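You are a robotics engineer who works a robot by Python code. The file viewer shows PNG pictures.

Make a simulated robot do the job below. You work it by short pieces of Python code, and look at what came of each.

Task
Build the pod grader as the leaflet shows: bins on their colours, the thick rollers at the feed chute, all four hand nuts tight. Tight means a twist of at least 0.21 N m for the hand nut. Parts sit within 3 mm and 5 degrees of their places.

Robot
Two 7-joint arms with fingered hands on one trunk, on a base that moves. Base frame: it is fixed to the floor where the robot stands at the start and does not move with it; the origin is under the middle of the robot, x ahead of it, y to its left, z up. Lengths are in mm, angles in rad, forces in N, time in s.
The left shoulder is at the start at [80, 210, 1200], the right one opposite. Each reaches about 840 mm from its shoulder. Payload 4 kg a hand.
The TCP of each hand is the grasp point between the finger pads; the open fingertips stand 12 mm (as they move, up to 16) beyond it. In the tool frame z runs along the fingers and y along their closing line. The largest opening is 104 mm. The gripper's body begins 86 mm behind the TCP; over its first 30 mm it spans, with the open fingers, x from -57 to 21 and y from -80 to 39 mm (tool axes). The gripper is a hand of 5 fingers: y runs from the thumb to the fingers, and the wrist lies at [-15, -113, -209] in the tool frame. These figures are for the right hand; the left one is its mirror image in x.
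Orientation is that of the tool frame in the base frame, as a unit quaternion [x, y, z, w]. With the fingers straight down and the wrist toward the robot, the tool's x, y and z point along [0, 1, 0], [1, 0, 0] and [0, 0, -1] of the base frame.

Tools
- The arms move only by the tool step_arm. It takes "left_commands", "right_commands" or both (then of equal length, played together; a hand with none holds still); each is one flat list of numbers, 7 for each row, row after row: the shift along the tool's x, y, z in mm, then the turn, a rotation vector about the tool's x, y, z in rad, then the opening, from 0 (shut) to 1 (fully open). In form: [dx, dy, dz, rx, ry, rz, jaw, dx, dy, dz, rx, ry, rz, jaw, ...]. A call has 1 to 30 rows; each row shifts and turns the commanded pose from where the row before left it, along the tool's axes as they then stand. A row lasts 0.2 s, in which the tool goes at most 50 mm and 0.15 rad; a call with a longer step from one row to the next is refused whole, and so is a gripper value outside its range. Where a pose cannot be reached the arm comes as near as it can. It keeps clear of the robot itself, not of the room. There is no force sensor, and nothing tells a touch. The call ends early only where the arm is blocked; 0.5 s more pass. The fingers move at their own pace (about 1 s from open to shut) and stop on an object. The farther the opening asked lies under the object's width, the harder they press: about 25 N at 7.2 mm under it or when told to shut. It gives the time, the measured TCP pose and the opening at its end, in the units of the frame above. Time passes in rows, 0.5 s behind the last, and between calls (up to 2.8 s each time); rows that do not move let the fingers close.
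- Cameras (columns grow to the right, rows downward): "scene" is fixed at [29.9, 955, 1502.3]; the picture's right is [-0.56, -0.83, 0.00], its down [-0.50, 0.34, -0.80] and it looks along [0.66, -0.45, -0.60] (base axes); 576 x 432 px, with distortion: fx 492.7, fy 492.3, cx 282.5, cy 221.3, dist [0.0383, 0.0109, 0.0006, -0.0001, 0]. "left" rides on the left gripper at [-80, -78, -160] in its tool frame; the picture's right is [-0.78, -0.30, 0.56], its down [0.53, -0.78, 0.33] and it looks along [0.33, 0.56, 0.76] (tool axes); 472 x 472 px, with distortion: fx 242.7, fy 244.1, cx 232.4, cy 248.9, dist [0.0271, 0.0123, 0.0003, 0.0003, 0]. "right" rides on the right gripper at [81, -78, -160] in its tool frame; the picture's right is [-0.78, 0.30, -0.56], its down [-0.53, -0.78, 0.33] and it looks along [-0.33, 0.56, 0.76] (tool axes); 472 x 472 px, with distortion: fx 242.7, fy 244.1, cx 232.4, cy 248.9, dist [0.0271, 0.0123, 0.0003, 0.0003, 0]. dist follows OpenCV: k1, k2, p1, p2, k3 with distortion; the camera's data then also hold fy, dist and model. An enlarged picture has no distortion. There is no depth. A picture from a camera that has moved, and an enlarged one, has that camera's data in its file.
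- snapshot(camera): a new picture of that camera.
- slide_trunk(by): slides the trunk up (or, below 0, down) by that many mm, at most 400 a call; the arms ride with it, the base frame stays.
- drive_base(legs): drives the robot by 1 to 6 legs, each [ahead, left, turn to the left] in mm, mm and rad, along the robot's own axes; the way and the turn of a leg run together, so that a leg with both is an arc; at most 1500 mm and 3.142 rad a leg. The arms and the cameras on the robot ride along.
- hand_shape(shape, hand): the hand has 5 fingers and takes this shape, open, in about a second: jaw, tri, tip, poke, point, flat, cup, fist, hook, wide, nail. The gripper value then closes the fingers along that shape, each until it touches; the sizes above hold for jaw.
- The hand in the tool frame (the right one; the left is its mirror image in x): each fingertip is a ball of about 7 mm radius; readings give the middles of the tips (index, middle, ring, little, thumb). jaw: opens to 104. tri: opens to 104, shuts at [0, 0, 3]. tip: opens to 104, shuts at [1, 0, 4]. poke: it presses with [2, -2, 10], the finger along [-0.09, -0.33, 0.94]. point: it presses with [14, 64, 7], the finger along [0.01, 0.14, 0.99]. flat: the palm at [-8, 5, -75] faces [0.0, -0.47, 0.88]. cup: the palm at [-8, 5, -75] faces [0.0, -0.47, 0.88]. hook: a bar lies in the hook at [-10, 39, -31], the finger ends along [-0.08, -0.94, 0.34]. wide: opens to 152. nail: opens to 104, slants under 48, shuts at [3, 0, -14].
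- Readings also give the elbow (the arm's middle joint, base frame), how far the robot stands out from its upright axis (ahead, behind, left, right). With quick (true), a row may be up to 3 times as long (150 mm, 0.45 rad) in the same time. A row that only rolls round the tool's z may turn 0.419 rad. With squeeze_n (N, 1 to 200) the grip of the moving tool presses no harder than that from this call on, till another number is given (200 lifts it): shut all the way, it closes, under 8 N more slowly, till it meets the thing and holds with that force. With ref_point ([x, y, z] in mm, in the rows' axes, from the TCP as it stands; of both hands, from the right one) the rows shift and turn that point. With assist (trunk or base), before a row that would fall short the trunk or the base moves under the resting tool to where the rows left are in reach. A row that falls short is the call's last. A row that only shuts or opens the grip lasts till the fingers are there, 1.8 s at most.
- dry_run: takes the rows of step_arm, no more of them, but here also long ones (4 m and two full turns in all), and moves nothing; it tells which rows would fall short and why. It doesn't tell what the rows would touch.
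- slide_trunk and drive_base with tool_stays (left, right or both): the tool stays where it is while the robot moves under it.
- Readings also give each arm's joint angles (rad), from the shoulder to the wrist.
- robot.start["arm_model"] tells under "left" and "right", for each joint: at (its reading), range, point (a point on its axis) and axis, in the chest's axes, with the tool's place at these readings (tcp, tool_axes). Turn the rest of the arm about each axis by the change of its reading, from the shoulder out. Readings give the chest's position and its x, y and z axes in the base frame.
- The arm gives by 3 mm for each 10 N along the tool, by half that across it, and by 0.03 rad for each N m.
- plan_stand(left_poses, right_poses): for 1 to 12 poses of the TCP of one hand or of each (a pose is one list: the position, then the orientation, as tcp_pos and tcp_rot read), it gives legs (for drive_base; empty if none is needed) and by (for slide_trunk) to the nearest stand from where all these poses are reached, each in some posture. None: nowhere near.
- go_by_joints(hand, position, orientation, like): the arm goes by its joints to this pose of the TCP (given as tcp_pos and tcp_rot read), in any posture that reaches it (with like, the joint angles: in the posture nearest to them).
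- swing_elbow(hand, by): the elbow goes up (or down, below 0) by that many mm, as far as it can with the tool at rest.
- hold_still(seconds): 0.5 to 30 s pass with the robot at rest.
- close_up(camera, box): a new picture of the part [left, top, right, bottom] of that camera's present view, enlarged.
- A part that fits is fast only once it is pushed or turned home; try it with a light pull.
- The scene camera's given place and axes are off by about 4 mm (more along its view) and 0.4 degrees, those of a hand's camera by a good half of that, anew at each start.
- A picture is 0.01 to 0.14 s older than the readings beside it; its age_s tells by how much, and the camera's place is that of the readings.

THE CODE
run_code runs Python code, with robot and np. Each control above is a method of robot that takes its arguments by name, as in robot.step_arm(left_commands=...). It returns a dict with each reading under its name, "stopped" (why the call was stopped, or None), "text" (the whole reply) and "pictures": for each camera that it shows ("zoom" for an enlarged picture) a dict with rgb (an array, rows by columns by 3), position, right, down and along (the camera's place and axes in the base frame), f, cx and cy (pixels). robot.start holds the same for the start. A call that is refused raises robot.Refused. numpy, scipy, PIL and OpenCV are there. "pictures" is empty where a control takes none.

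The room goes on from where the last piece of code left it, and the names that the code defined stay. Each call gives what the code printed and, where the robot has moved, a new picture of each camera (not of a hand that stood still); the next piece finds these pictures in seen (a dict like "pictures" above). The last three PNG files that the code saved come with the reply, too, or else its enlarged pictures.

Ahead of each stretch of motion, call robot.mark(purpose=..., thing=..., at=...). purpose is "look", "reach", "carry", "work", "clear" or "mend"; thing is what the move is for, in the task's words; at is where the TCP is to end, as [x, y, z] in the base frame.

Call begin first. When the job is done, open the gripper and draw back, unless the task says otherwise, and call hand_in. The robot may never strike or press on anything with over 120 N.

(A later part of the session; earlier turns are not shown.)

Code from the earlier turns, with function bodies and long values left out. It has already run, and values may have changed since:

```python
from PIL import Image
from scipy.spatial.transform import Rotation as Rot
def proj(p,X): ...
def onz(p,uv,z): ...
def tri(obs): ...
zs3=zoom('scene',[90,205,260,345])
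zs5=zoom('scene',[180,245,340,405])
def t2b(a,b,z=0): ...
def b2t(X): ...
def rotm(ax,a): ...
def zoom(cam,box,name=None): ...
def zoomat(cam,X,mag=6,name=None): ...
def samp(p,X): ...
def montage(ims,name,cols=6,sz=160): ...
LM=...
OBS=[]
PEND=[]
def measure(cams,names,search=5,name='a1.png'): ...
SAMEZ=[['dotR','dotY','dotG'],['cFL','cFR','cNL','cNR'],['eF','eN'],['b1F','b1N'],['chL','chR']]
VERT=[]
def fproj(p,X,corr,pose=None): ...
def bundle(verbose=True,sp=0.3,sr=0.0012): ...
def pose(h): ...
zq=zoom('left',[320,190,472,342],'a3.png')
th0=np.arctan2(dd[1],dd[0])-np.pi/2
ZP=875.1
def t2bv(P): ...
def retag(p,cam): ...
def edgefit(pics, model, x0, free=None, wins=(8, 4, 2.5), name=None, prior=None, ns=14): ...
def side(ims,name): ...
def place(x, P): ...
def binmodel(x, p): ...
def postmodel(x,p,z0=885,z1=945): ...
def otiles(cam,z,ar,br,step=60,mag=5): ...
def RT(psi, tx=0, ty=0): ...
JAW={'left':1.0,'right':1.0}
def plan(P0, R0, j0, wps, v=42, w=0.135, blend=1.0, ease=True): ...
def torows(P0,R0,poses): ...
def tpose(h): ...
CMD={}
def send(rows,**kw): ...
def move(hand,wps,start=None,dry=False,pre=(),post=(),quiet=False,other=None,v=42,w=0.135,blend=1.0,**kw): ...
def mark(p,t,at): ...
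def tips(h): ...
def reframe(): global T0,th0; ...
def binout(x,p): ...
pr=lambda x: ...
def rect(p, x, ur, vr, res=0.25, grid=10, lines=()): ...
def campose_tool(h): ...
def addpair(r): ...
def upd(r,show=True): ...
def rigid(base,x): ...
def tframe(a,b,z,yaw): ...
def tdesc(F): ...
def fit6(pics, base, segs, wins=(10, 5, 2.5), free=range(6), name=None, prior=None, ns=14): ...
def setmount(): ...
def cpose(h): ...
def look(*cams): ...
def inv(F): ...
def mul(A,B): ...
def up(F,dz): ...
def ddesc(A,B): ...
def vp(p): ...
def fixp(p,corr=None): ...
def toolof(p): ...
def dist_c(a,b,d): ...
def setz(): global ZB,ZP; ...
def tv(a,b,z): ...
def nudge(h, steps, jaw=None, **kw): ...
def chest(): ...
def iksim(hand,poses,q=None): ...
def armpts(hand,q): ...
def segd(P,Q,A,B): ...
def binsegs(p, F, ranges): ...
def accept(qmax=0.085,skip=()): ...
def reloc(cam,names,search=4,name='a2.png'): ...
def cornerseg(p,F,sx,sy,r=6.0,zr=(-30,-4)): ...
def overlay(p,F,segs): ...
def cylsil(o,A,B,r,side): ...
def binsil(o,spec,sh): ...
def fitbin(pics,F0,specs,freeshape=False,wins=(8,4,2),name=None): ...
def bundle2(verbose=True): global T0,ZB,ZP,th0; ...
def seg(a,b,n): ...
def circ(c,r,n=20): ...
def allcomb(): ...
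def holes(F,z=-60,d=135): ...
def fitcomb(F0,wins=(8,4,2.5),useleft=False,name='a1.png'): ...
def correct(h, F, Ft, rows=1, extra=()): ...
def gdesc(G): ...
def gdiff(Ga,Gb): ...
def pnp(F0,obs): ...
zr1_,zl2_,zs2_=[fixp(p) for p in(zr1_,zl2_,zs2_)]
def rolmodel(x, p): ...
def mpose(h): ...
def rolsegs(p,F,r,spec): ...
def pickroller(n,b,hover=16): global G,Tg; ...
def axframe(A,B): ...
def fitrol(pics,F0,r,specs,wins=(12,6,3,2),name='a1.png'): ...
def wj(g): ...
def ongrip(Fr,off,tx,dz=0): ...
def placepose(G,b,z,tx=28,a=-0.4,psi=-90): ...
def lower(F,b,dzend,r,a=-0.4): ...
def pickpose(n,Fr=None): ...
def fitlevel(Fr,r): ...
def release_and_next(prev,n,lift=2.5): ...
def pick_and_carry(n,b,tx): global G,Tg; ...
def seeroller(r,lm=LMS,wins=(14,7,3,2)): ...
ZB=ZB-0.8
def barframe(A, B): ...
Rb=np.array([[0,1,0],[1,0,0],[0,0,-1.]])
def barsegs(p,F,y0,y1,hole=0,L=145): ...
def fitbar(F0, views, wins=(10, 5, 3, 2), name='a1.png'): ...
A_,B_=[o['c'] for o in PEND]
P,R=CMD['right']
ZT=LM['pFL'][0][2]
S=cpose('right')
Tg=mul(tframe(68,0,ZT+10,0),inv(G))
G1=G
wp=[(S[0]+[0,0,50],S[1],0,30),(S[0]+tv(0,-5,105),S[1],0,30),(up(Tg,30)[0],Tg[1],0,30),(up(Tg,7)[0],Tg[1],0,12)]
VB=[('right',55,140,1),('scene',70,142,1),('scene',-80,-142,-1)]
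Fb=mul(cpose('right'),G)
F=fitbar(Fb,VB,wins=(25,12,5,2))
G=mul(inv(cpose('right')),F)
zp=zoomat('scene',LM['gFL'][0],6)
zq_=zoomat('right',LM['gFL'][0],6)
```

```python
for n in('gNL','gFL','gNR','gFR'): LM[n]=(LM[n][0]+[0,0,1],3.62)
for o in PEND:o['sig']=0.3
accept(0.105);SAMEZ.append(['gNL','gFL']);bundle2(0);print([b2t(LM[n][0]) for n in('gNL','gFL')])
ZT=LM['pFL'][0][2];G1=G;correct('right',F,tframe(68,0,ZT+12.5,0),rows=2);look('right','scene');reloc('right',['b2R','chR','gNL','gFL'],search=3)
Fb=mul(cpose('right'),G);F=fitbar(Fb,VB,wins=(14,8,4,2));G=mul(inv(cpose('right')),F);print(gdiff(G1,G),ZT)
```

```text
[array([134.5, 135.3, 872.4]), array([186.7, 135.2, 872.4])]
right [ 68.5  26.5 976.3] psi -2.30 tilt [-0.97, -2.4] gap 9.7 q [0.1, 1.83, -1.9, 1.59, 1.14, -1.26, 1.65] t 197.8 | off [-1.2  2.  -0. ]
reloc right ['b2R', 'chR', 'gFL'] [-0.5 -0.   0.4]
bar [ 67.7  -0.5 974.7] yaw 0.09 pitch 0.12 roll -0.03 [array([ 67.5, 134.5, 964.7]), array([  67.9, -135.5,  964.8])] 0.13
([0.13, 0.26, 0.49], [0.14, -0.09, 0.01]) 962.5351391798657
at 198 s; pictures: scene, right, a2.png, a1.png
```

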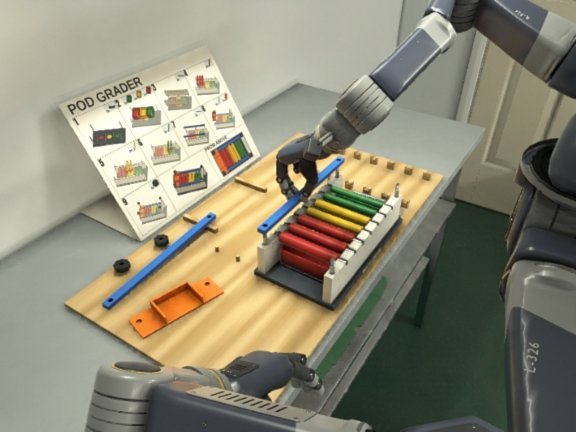

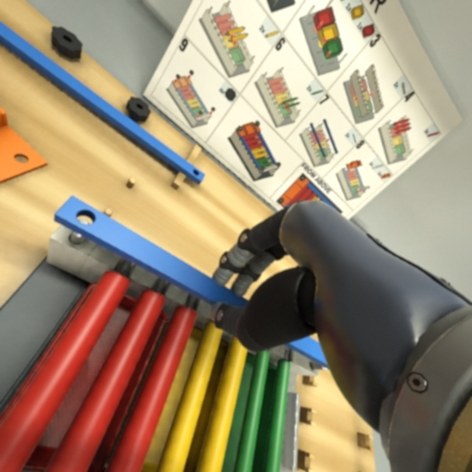

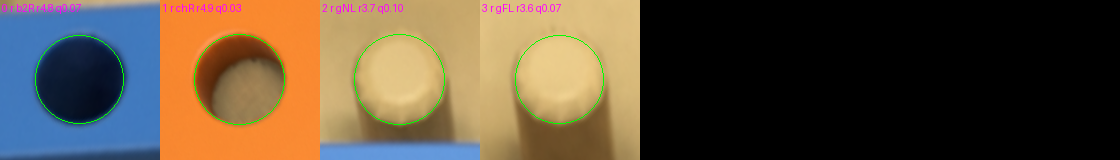

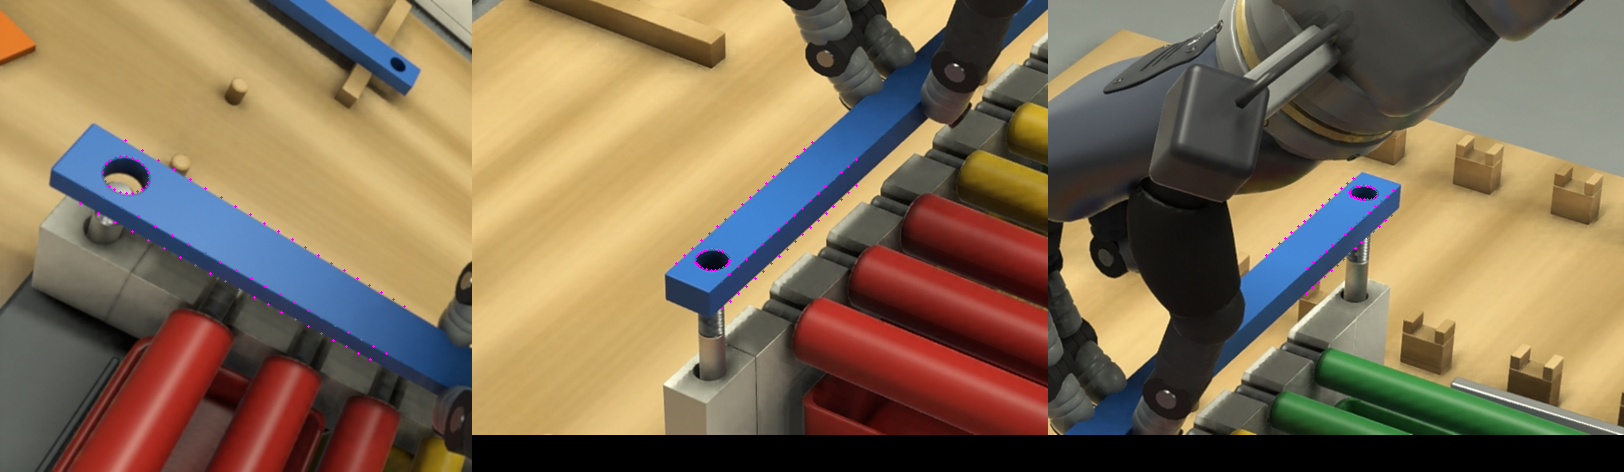

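```python
nudge('right',[(.3,.4,-2,0),(0,0,-3,0),(0,0,-5,0),(0,0,-8,0),(0,0,-7.5,0),(0,0,-4,0)]);look('right','scene');reloc('right',['pFL','chR','gNL','gFL'],search=3)
Fb=mul(cpose('right'),G);F=fitbar(Fb,VB,wins=(14,8,4,2));print(ZP+60)
```

```text
right [ 68.9  25.5 949.3] psi -2.46 tilt [-1.04, -2.49] gap 9.8 q [0.08, 1.76, -1.95, 1.58, 1.06, -1.24, 1.7] t 199.3 | off [-1.2  0.6  2.5]
reloc right ['pFL', 'chR', 'gFL'] [-0.4 -2.3 -0. ]
bar [ 66.   -0.4 948.9] yaw -0.51 pitch 1.81 roll 0.05 [array([ 66.9, 134.6, 939.1]), array([  64.5, -135.4,  938.8])] 0.1
933.1486644269341
at 200 s; pictures: scene, right, a2.png, a1.png
```

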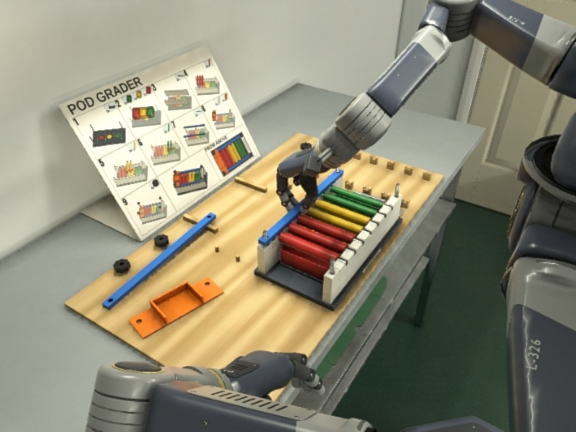

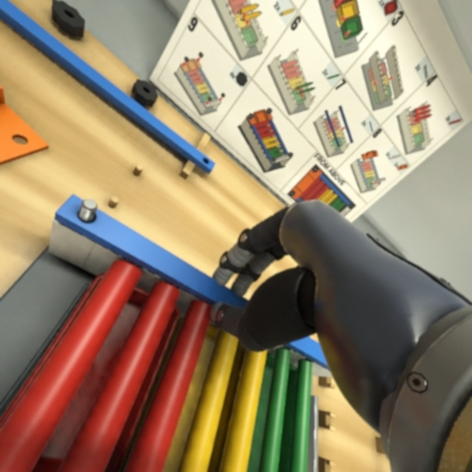

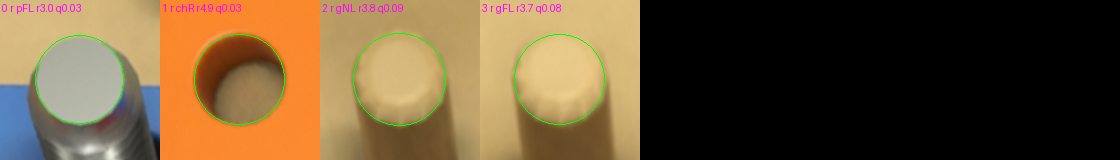

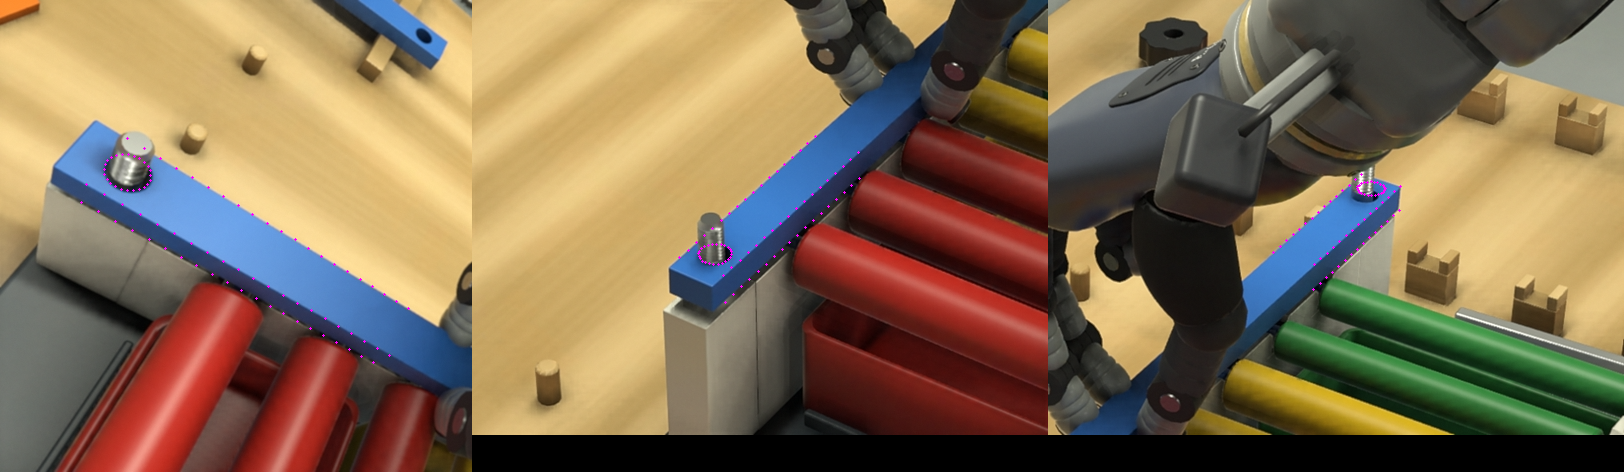

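```python
side([zoomat('right',t2b(60,90,936),6),zoomat('right',t2b(58,45,936),6),zoomat('scene',t2b(60,75,936),6)],'a1.png')
```

```text
at 200 s; pictures: a1.png
```

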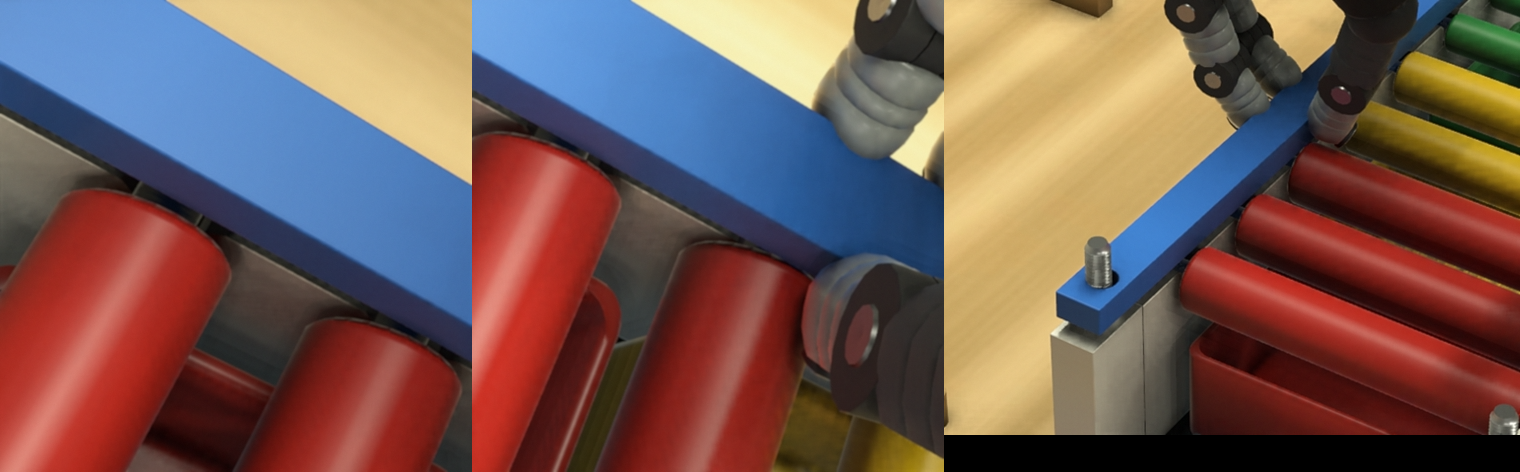

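```python
mark('clear','blue bar',t2b(0,-270,965));nudge('right',[(.8,0,1.5,0),(0,0,0,0,wj(26))])
P,R=CMD['right'];PARK=(t2b(0,-275,975),RT(75))
wp=[(P+[0,0,45],R,wj(26),25),(P+tv(-15,-120,75),RT(25),wj(24)),(PARK[0]+tv(0,20,30),RT(68),wj(20)),(PARK[0],PARK[1],wj(20))]
move('right',wp,start=(P,R));look()
ims=[zoomat('scene',t2b(68,0,940),3.6)]
for PP in[(287,182),(295,277),(-32,360)]: ims.append(zoomat('scene',t2b(*PP,872),6))
side(ims,'a1.png')
```

```text
right [ 68.9  25.3 947.5] psi -2.21 tilt [-0.94, -2.56] gap 28.6 q [0.08, 1.76, -1.95, 1.57, 1.06, -1.24, 1.69] t 201.2 | off [-1.9  0.4 -0.8]
right [  -3.4 -273.1  973.2] psi 74.74 tilt [0.11, 0.12] gap 19.0 q [1.27, 1.44, -1.51, 1.6, 1.99, -1.29, -1.04] t 204.8 | off [-3.4  1.9 -1.8] [0.11, 0.12, 0.26]
at 205 s; pictures: scene, right, a1.png
```

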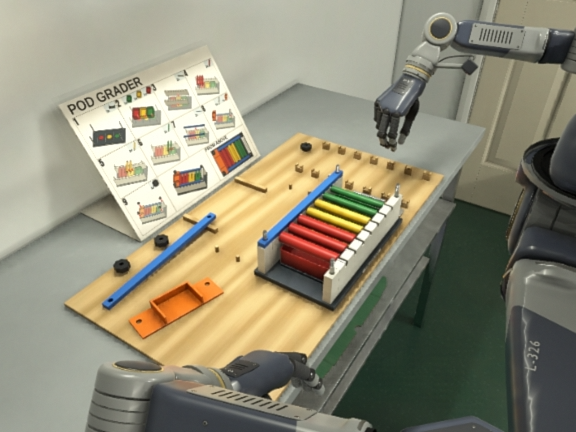

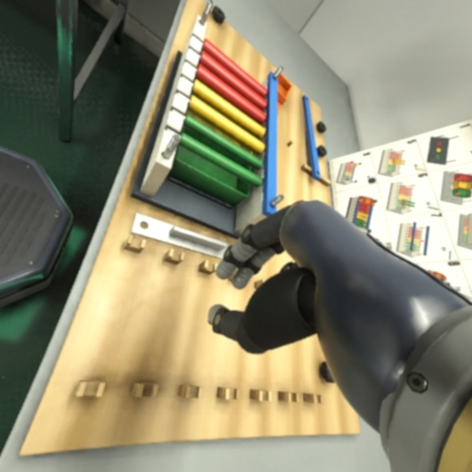

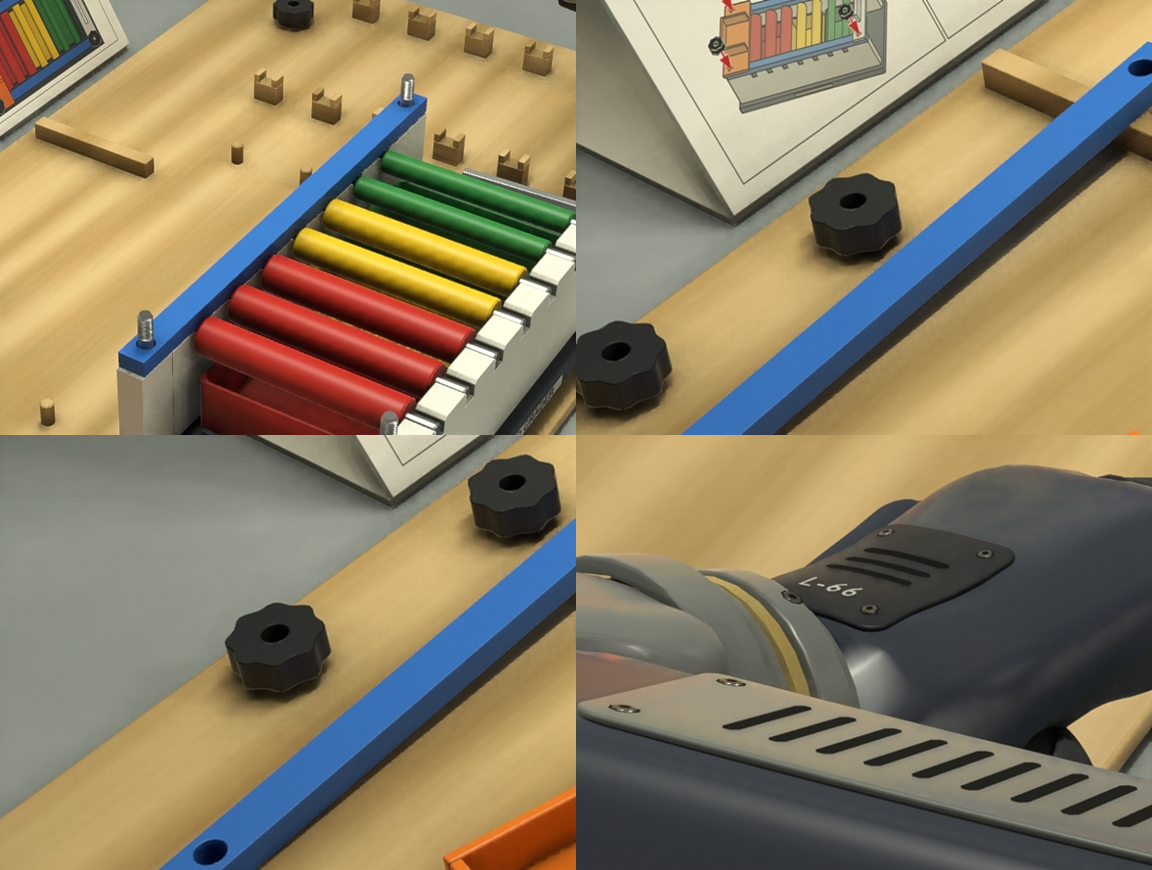

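```python
zs5_=retag(zs5,'scene');print('near nut',b2t(tri([(fixp(zs5_),(214,366)),(fixp(zq),(61,331))])[0]))
print('right nut',b2t(tri([(fixp(zs2_),(95,110)),(fixp(zl2_),(68,123)),(fixp(zr1_),(323,103))])[0]))
for n,PP in dict(k1=(291,184),k2=(299,278),k3=(-30,358),kR=(253,-315)).items(): LM[n]=(t2b(*PP,ZB+17),4.0)
reloc('right',['eN','pNR','pFR'],search=3)
measure(['scene'],['k1','k2','kR'],search=7,name='a2.png');print([(o['nm'],b2t(o['c']),round(o['r'],2),round(o['q'],2)) for o in PEND]);KP=list(PEND);PEND.clear()
zk=zoomat('scene',KP[1]['c'],6);c=b2t(KP[1]['c'])
side([rect(zk,list(c)+[0],(-25,25),(-25,25),0.1,grid=5),zoomat('right',t2b(253,-315,870),6),Image.fromarray(zq['rgb'][280:380,10:110].astype(np.uint8)).resize((500,500),Image.BICUBIC)],'a1.png')
```

```text
near nut [-30.  360.2 875.4]
right nut [ 250.3 -310.9  876.2]
reloc right ['eN', 'pNR', 'pFR'] [-0.1 -0.2 -0. ]
[('k1', array([292.1, 181. , 876.1]), np.float64(4.23), np.float64(0.04)), ('k2', array([300.9, 275.6, 876.1]), np.float64(4.24), np.float64(0.04)), ('kR', array([ 251.9, -311.4,  876.1]), np.float64(4.12), np.float64(0.08))]
at 205 s; pictures: a2.png, a1.png
```

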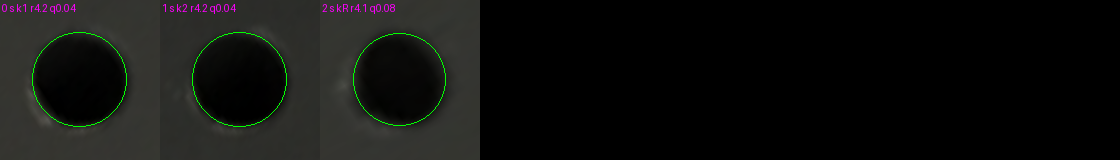

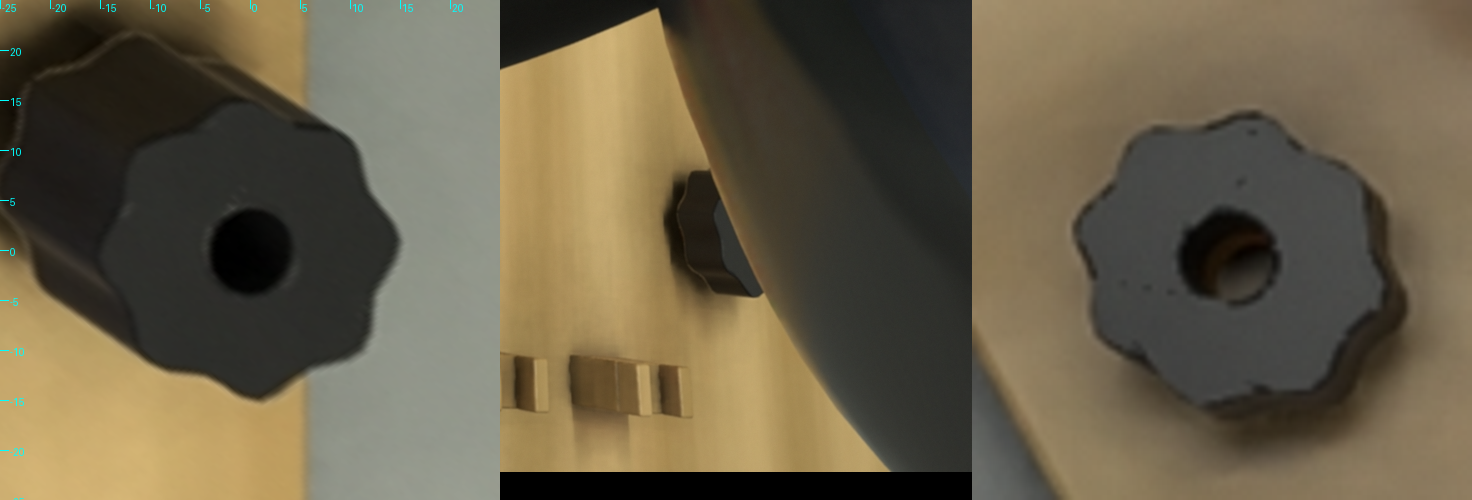

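```python
for n in('k1','k2','k3','kR'): LM[n]=(LM[n][0],4.22)
for o in KP: LM[o['nm']]=(o['c'].copy(),4.22);OBS.append(o)
LM['k3']=(t2b(-30,360.2,875.4),4.22);SAMEZ.append(['k1','k2','k3','kR'])
VERT.append(lambda L:(L['k1'][2]-(L['cNL'][2]-44))/0.7)
bundle2(0);print([b2t(LM[n][0]) for n in('k1','k2','kR')])
B2=barframe(LM['b2L'][0],LM['b2R'][0]);print(tdesc(B2))
Rg=B2[1]@Rb;Pg=B2[0]+Rg[:,2]*1.0
SL=CMD['left'];wp=[(SL[0]+tv(60,-20,50),RT(-62,-6,-15),wj(60)),(Pg+tv(-70,20,105),RT(-8,0,-2),wj(27)),(Pg+[0,0,55],Rg,wj(26),35),(Pg+[0,0,24],Rg,wj(26),20)]
move('left',wp,start=SL,dry=True)
mark('reach','blue bar',Pg);upd(robot.hand_shape(shape='tri',hand='left'));JAW['left']=1.0
move('left',wp,start=SL);look();print(tips('left').tolist());reloc('left',['b2R','k1','gFL','gNL','chR'],search=3);print(ddesc(cpose('left'),CMD['left']))
```

```text
[array([293.1, 180.2, 875.1]), array([301.9, 275. , 875.1]), array([ 252.9, -313.1,  875.1])]
[252.3 211.7 875.8] yaw 0.79 pitch 0.00 roll -2.57
left 16 rows: every row is in reach
left fingertips at the last pose, as now bent (base frame): [[804.0, 754.0, 896.0], [797.0, 770.0, 896.0], [791.0, 785.0, 899.0], [784.0, 800.0, 914.0], [708.0, 720.0, 897.0]]
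left [254.1 212.6 902. ] psi 0.77 tilt [0.11, -2.54] gap 24.6 q [0.52, 1.56, -1.95, 0.98, 1.4, -0.67, 0.7] t 210.0 | off [1.7 1.  3.2] [0.11, 0.03, 0.02]
[[-9.1, 20.1, 3.7], [8.7, 21.0, 4.3], [25.5, -6.8, -56.1], [36.5, -8.1, -61.3], [-0.2, -20.1, 3.1]]
reloc left ['b2R', 'k1'] [ 0.3 -1.3  0.7]
(array([ 1.5, -0.6,  2.5]), [-0.24, -0.1, -0.14])
at 210 s; pictures: scene, left, a2.png
```

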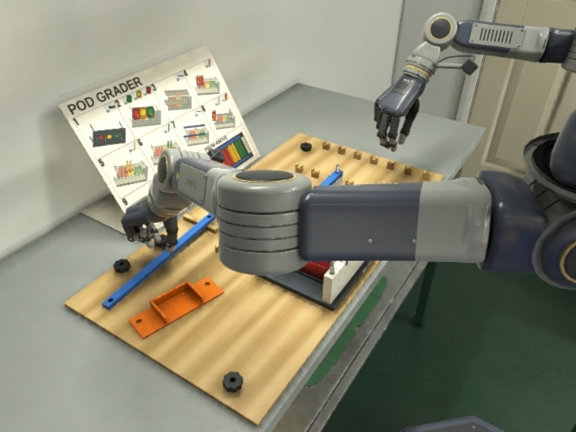

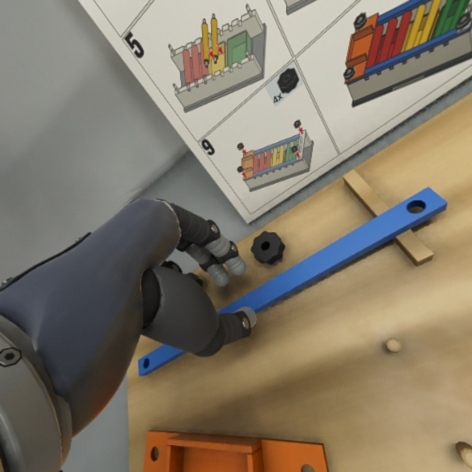

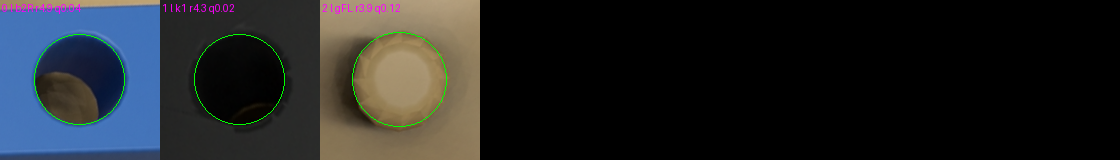

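```python
measure(['left'],['b2L'],search=3,name=None or 'a2.png');print(accept());bundle2(0)
B2=barframe(LM['b2L'][0],LM['b2R'][0]);Rg=B2[1]@Rb;Pg=B2[0]+Rg[:,2]*1.0
mark('reach','blue bar',Pg);move('left',[(Pg+[0,0,12],Rg,wj(26),13),(Pg,Rg,wj(26),12)],start=mpose('left'),blend=0,post=(0,),squeeze_n=20);print(tips('left')[[0,1,4]].tolist());look('left','scene')
reloc('left',['k1','gFL'],search=3)
VL=[('left',-50,-140,-1),('left',105,140,1),('scene',70,142,1)]
F=fitbar(B2,VL,wins=(14,8,4,2));S=cpose('left');G=mul(inv(S),F);print(G[0],Rot.from_matrix(G[1]@Rb).as_rotvec(degrees=True));G1=G
assert np.abs(G[0]).max()<3.5
ZT=LM['pFL'][0][2];Tg=mul(tframe(-68,0,ZT+10,0),inv(G))
wp=[(S[0]+[0,0,45],S[1],0,22),(S[0]+tv(-35,-25,122),Tg[1],0,35),(up(Tg,28)[0]+tv(12,8,0),Tg[1],0,38),(up(Tg,6)[0],Tg[1],0,12)]
mark('carry','blue bar',Tg[0]);move('left',wp,start=S);look();print(tips('left')[[0,1,4]].tolist())
```

```text
[]
left [250.3 212.3 873.8] psi 0.74 tilt [0.11, -2.54] gap 9.5 q [0.51, 1.5, -1.96, 0.96, 1.35, -0.63, 0.72] t 212.4 | off [-2.   0.7 -0.9] [0.11, 0.02, 0.06]
[[-8.9, 11.2, 3.9], [6.7, 11.8, 3.7], [-0.3, -12.7, 2.3]]
reloc left ['k1'] [ 0.9 -1.   0. ]
bar [252.  210.6 873.6] yaw 0.16 pitch -29.00 roll -1.48 [array([258.1, 345.3, 861.8]), array([255.5,  75.4, 867.9])] 0.11
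[-1.2 -0.2 -1.6] [-29.    1.1   1.5]
left [-69.3   1.3 977.7] psi 2.00 tilt [29.14, -0.28] gap 0.1 q [0.29, 1.85, -1.74, 1.76, 1.67, -1.34, 1.5] t 216.6 | off [-0.6  0.2  0.7] [0.13, 0.22, -0.41]
[[-9.4, -0.1, 3.2], [10.1, -6.7, -2.0], [-0.7, 9.4, -2.2]]
at 217 s; pictures: scene, left, a2.png, a1.png
```

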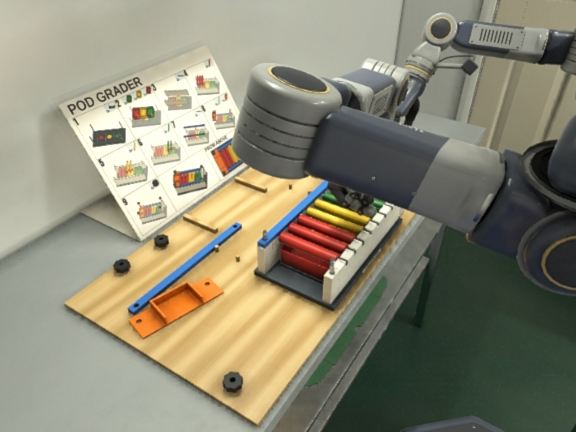

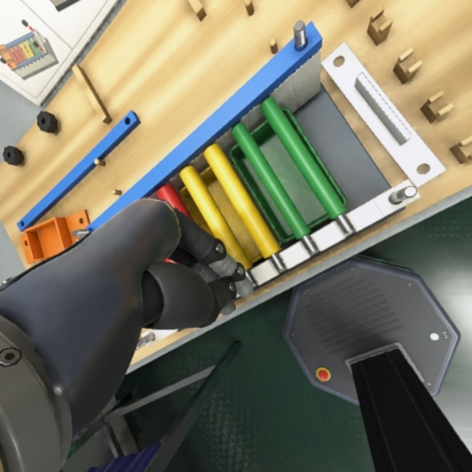

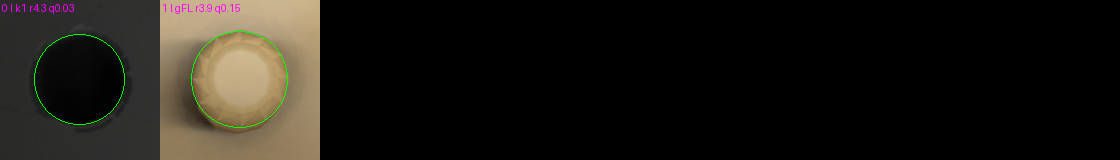

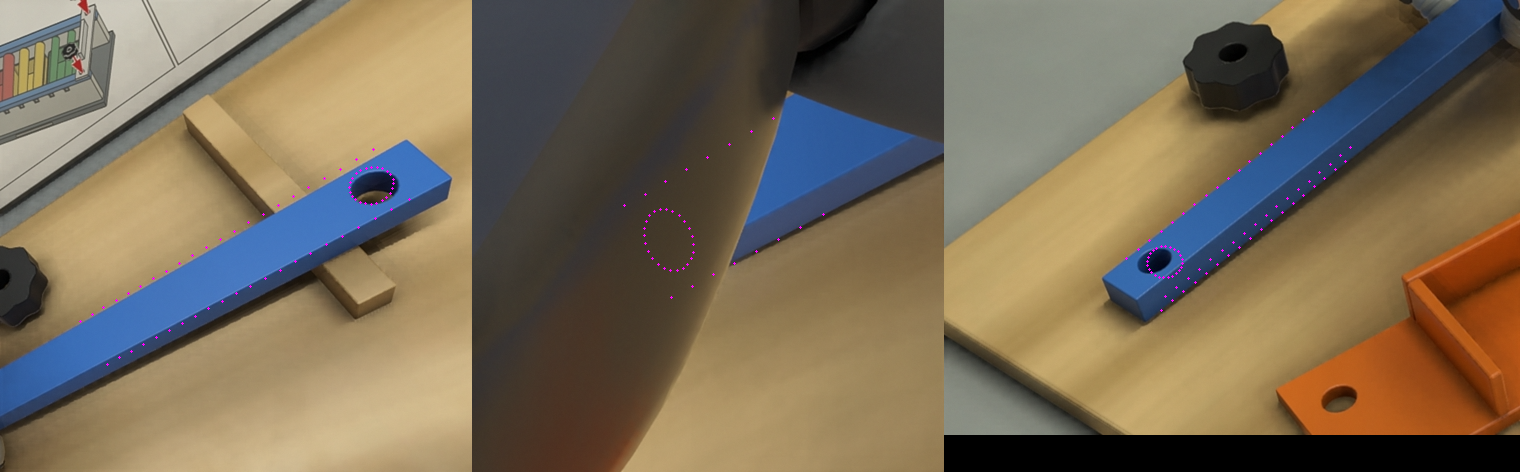

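```python
reloc('left',['k1','k2','pFR','pNR','eF','eN'],search=3)
za=zoom('scene',[190,205,270,265]);zb4=zoom('scene',[115,265,195,340]);zc=zoom('left',[70,100,150,180]);zd=zoom('left',[5,170,95,260])
side([za,zb4,zc,zd],'a1.png')
measure(['scene'],['chL','chR'],search=4,name='a3.png');print([(o['nm'],b2t(o['c'])-b2t(LM[o['nm']][0]),round(o['q'],2)) for o in PEND]);PEND.clear()
```

```text
reloc left ['k1', 'k2', 'pFR', 'pNR', 'eF', 'eN'] [ 0.9 -2.1  0.8]
[('chL', array([0.3, 0.2, 0. ]), np.float64(0.03)), ('chR', array([0.2, 0.2, 0. ]), np.float64(0.03))]
at 217 s; pictures: a2.png, a1.png, a3.png
```

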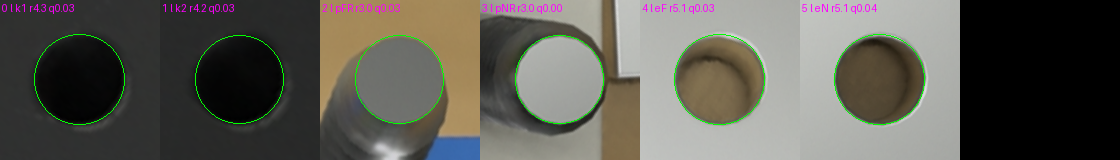

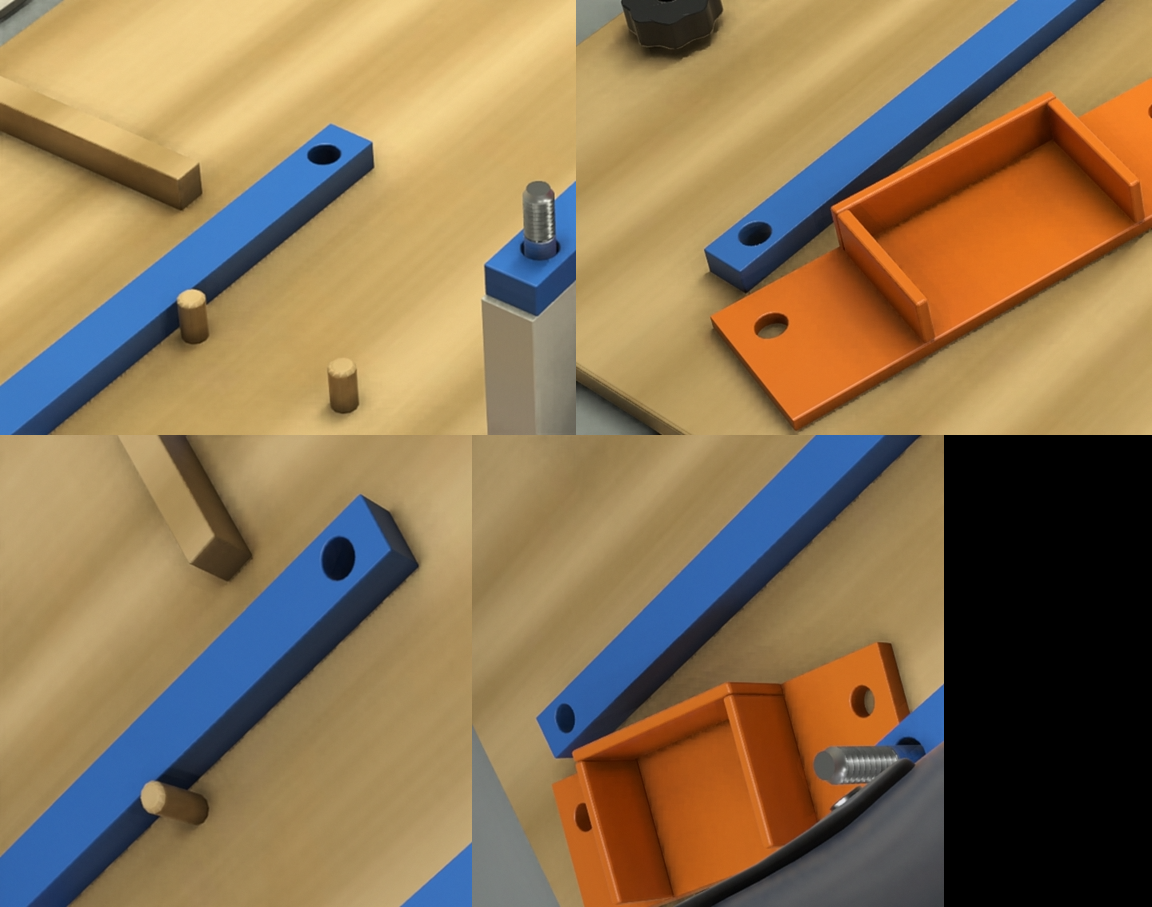

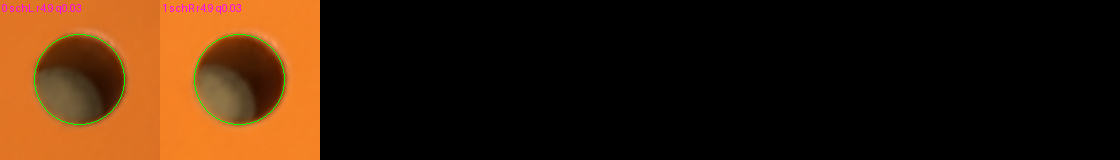

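```python
LM['b3R']=(onz(fixp(za),(324,154),ZB+10),4.8);LM['b3L']=(onz(fixp(zb4),(179,234),ZB+10),4.8)
measure(['scene','left'],['b3R','b3L'],search=3,name='a2.png');print([(o['p']['cam'],o['nm'],b2t(o['c']),round(o['q'],2)) for o in PEND]);print(accept(0.11))
SAMEZ.append(['b3R','b3L','b1F','b1N']);VERT.append(dist_c('b3R','b3L',270));bundle2(0)
B3=barframe(LM['b3L'][0],LM['b3R'][0]);print(tdesc(B3))
CH=barframe(LM['chL'][0],LM['chR'][0]);print(tdesc(CH));x=list(b2t(CH[0]))+[np.degrees(np.arctan2(CH[1][1,0],CH[1][0,0])-th0)]
zc2=zoomat('scene',CH[0]+tv(-10,0,5),4.5)
side([rect(zc2,x,(-60,45),(-95,95),0.25,grid=10),rect(fixp(zs3),x,(-60,45),(-95,95),0.25,grid=10)] if 'cam' in zs3 else [rect(zc2,x,(-60,45),(-95,95),0.25,grid=10)],'a1.png')
zd=fixp(zd);zb4=fixp(zb4)
for nm,a,b in[('back wall top, right end',(474,95),(258,247)),('back wall top, left end',(257,207),(100,317))]:
    X,e=tri([(zb4,a),(zd,b)]);print(nm,CH[1].T@(X-CH[0]),e)
```

```text
[('scene', 'b3R', array([199.1,  60.8, 869. ]), np.float64(0.04)), ('scene', 'b3L', array([204.6, 330.8, 869. ]), np.float64(0.03)), ('left', 'b3R', array([199.1,  60.7, 869. ]), np.float64(0.02)), ('left', 'b3L', array([204.5, 330.3, 869. ]), np.float64(0.04))]
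['b3R', 'b3L', 'b3R', 'b3L']
[201.9 195.8 868.9] yaw -1.18 pitch 0.00 roll -0.01
[159.  285.3 863.9] yaw -16.03 pitch 0.00 roll -0.00
back wall top, right end [ 14.7 -37.1  15.5] [0.277887860662837, 0.2778878606625721]
back wall top, left end [14.4 37.4 17. ] [0.1570006673925414, 0.15700066739242952]
at 217 s; pictures: a2.png, a1.png
```

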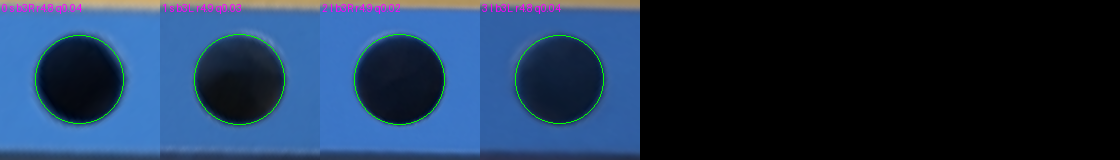

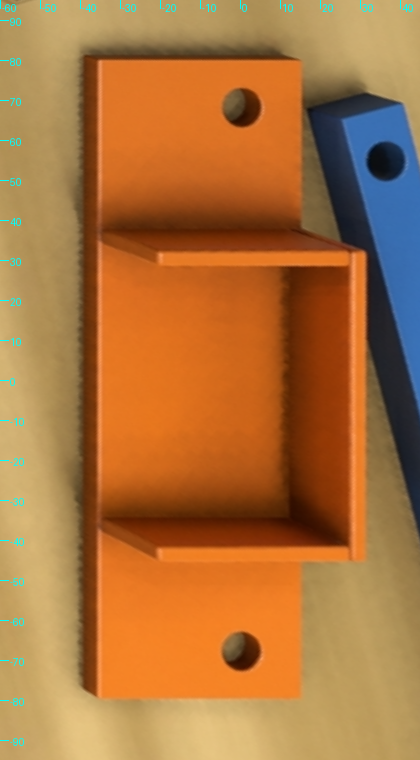

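```python
Rg=B3[1]@Rb@rotm([1,0,0],np.radians(-1.5));Pg=B3[0]+[0,0,1.0];S=mpose('left')
wp=[(S[0]+tv(25,15,25),S[1],wj(26),30),(Pg+tv(-60,-25,125),Rg,wj(27)),(Pg+[0,0,55],Rg,wj(27),35),(Pg+[0,0,20],Rg,wj(27),20)]
mark('mend','blue bar',Pg);move('left',wp,start=S);look('left','scene');print(tips('left').tolist());reloc('left',['b3R','b3L','k1','chR'],search=3);print(ddesc(cpose('left'),CMD['left']))
```

```text
left [201.  198.1 889. ] psi -1.03 tilt [-1.56, -0.05] gap 27.0 q [0.65, 1.51, -1.87, 1.3, 1.03, -0.78, 0.95] t 219.9 | off [-0.9  2.3 -0.9] [-0.06, -0.04, -0.15]
[[-9.2, 20.3, 3.9], [7.9, 20.8, 4.4], [25.0, -7.0, -56.6], [36.8, -8.7, -61.3], [-0.6, -21.0, 3.9]]
reloc left ['b3R', 'b3L', 'k1', 'chR'] [ 0.8 -0.5 -0.2]
(array([-1. ,  1.1, -0.9]), [-0.14, -0.15, 0.09])
at 220 s; pictures: scene, left, a2.png
```

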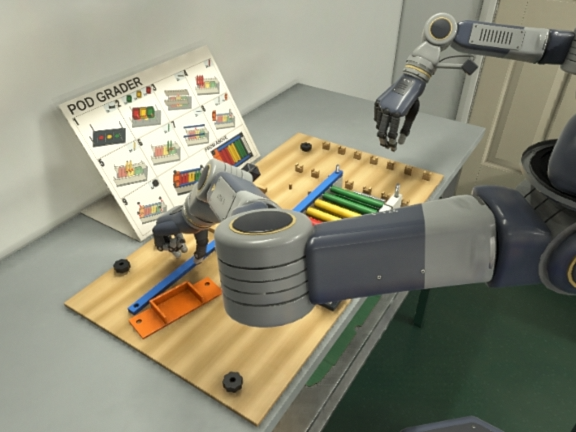

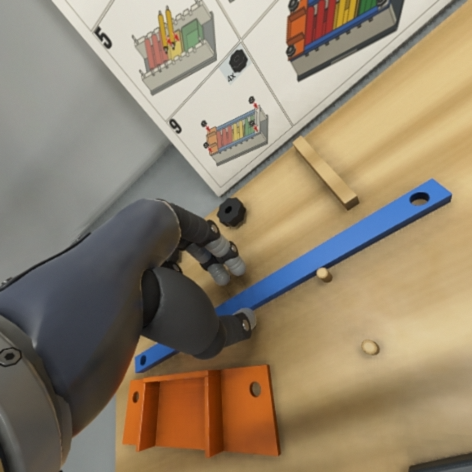

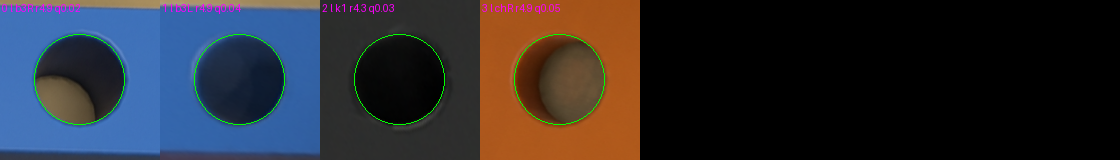

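```python
B3=barframe(LM['b3L'][0],LM['b3R'][0]);Rg=B3[1]@Rb@rotm([1,0,0],np.radians(-0.8));Pg=B3[0]+[0,0,0]+tv(.6,0,0)
mark('mend','blue bar',Pg);move('left',[(Pg+[0,0,9],Rg,wj(27),11),(Pg,Rg,wj(27),6)],start=mpose('left'),blend=0,post=(0,),squeeze_n=15);print(tips('left')[[0,1,4]].tolist());look('left','scene')
reloc('left',['k1','chR'],search=3);print(ddesc(cpose('left'),CMD['left']))
def barsegs(p,F,y0,y1,hole=0,L=147):
    o=F[1].T@(fixp(p)['position']-F[0]);s=np.sign(o[0]);n=max(4,int(abs(y1-y0)/4))
    out=seg((-8*s,y0,0),(-8*s,y1,0),n)+(seg((8*s,y0,-10),(8*s,y1,-10),n) if abs(o[0])>8 else [])+seg((8*s,y0,0),(8*s,y1,0),n)
    if hole: out+=circ((0,135*hole,0),4.9,24)+seg((-7,L*hole,0),(7,L*hole,0),8)
    return out
VL=[('left',-50,-140,-1),('scene',70,142,1)]
F=fitbar(B3,VL,wins=(10,6,4,2));S=cpose('left');G=mul(inv(S),F);print(G[0],Rot.from_matrix(G[1]@Rb).as_rotvec(degrees=True));G1=G
```

```text
left [202.9 193.4 872.8] psi -1.11 tilt [-0.67, 0.04] gap 7.8 q [0.62, 1.47, -1.88, 1.24, 1.02, -0.77, 0.93] t 222.6 | off [ 0.4 -2.3  3.9] [0.13, 0.05, -0.08]
[[-8.3, 9.5, 3.9], [8.6, 9.0, 3.1], [0.6, -16.9, 3.0]]
reloc left ['k1', 'chR'] [-0.4 -1.1 -0.8]
(array([ 0.7, -2.4,  2.6]), [0.0, -0.02, 0.09])
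bar [201.6 195.  867.2] yaw -1.34 pitch -0.10 roll 0.21 [array([204.8, 330. , 857.7]), array([198.5,  60. , 856.7])] 0.08
[ 1.7 -1.7  4.3] [0.7 0.2 0.2]
at 223 s; pictures: scene, left, a2.png, a1.png
```

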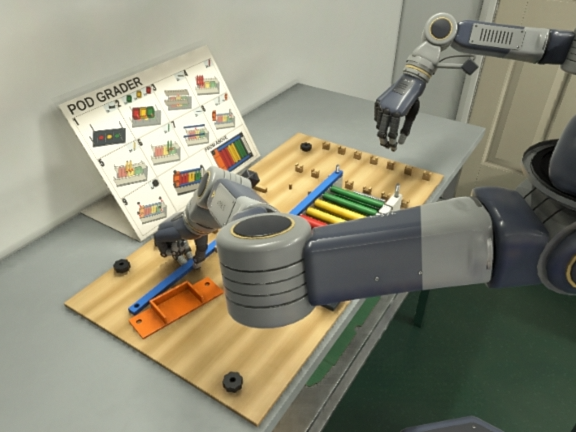

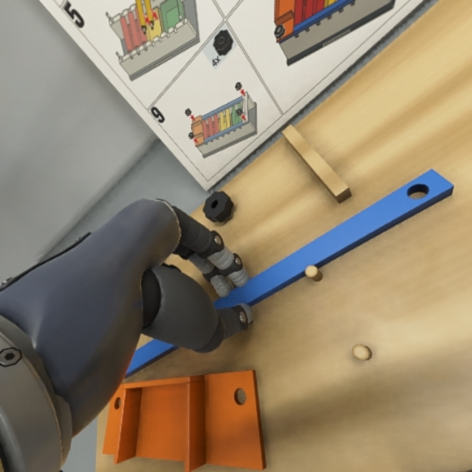

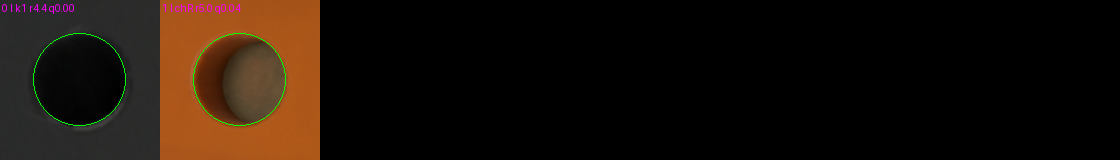

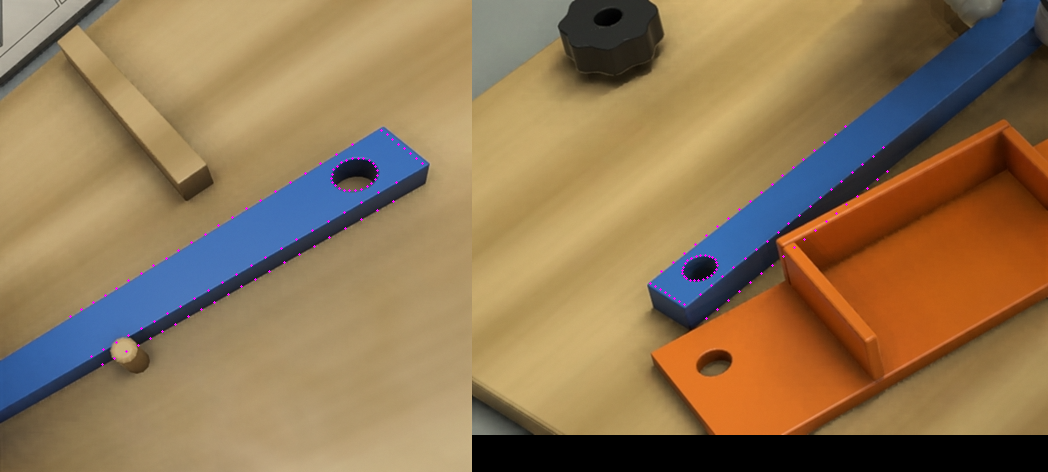

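```python
print(CMD, JAW)
print(tpose('left'), tpose('right'))
print(G)
```

```text
{'left': (array([714.7, 707. , 868.9]), array([[-0.4,  0.9,  0. ],
       [ 0.9,  0.4,  0. ],
       [-0. ,  0. , -1. ]])), 'right': (array([708.1, 194.4, 975. ]), array([[-1. , -0.1,  0. ],
       [-0.1,  1. ,  0. ],
       [-0. ,  0. , -1. ]]))} {'left': 0, 'right': 0.19230769230769232}
left [202.9 193.4 872.8] psi -1.11 tilt [-0.67, 0.04] gap 7.8 q [0.62, 1.47, -1.88, 1.24, 1.02, -0.77, 0.93] t 222.6 right [  -4.6 -272.8  973.8] psi 74.56 tilt [0.22, 0.13] gap 19.0 q [1.27, 1.44, -1.5, 1.61, 1.99, -1.29, -1.04] t 222.6
(array([ 1.7, -1.7,  4.3]), array([[-0.,  1., -0.],
       [ 1.,  0.,  0.],
       [ 0., -0., -1.]]))
at 223 s; pictures: none, as the robot has not moved
```

```python
P,R=CMD['left']
mark('mend','blue bar',P+[0,0,34])
nudge('left',[(0,0,5,0),(0,0,7,0),(0,0,10,0),(0,0,12,0)])
print(tips('left'))
look('left','scene','right')
Fp=mul(cpose('left'),G);print('pred',tdesc(Fp))
F=fitbar(Fp,VL)
G2=mul(inv(cpose('left')),F);print(gdiff(G,G2))
```

```text
left [204.5 192.7 903.3] psi -1.04 tilt [-0.95, 0.23] gap 7.8 q [0.63, 1.54, -1.85, 1.29, 1.09, -0.81, 0.92] t 223.9 | off [ 2.  -3.   0.4]
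[[ -8.3   9.5   3.9]
 [  8.6   9.    3.1]
 [ 25.1  -5.  -65.5]
 [ 37.2  -6.4 -70.3]
 [  0.6 -16.9   3. ]]
pred [203.4 194.5 898.4] yaw -1.24 pitch -0.15 roll 0.36
bar [210.9 189.6 889.8] yaw -1.79 pitch -1.03 roll 1.54 [array([215.2, 324.8, 883.5]), array([207. ,  55. , 876.2])] 0.08
([-4.75, 7.42, 8.69], [-0.9, 1.17, 0.55])
at 224 s; pictures: scene, left, a1.png
```

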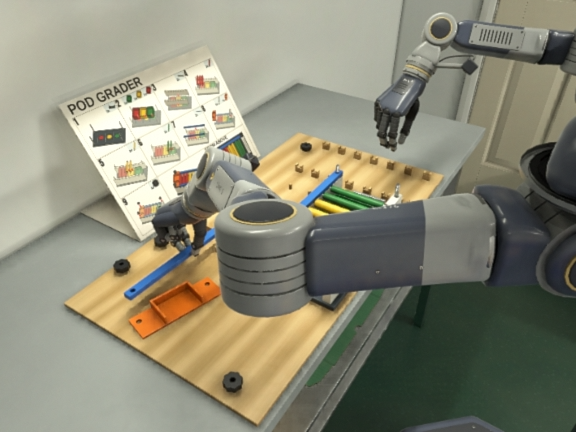

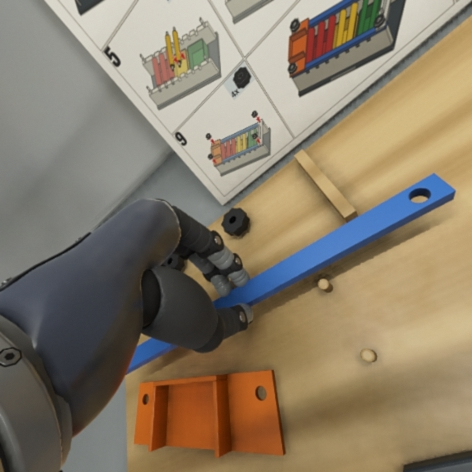

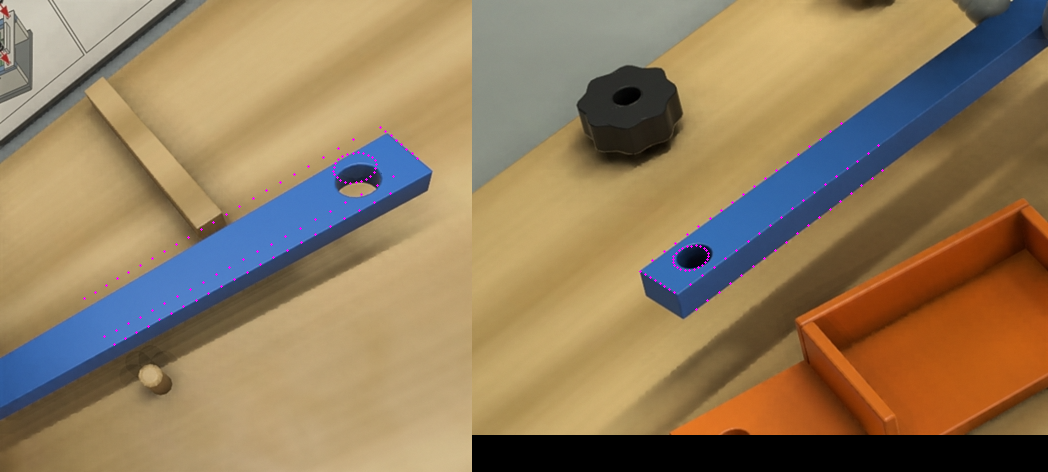

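```python
z1=zoomat('left',Fp[0]+Fp[1]@[0,-130,0],5);z2=zoomat('scene',Fp[0]+Fp[1]@[0,130,0],6);z3=zoomat('left',Fp[0],5)
side([z1,z2,z3],'a1.png')
print(proj(z1,[Fp[0]+Fp[1]@[0,-135,0]]),proj(z2,[Fp[0]+Fp[1]@[0,135,0]]))
```

```text
[[283.5 211.5]] [[273.6 228.1]]
at 224 s; pictures: a1.png
```

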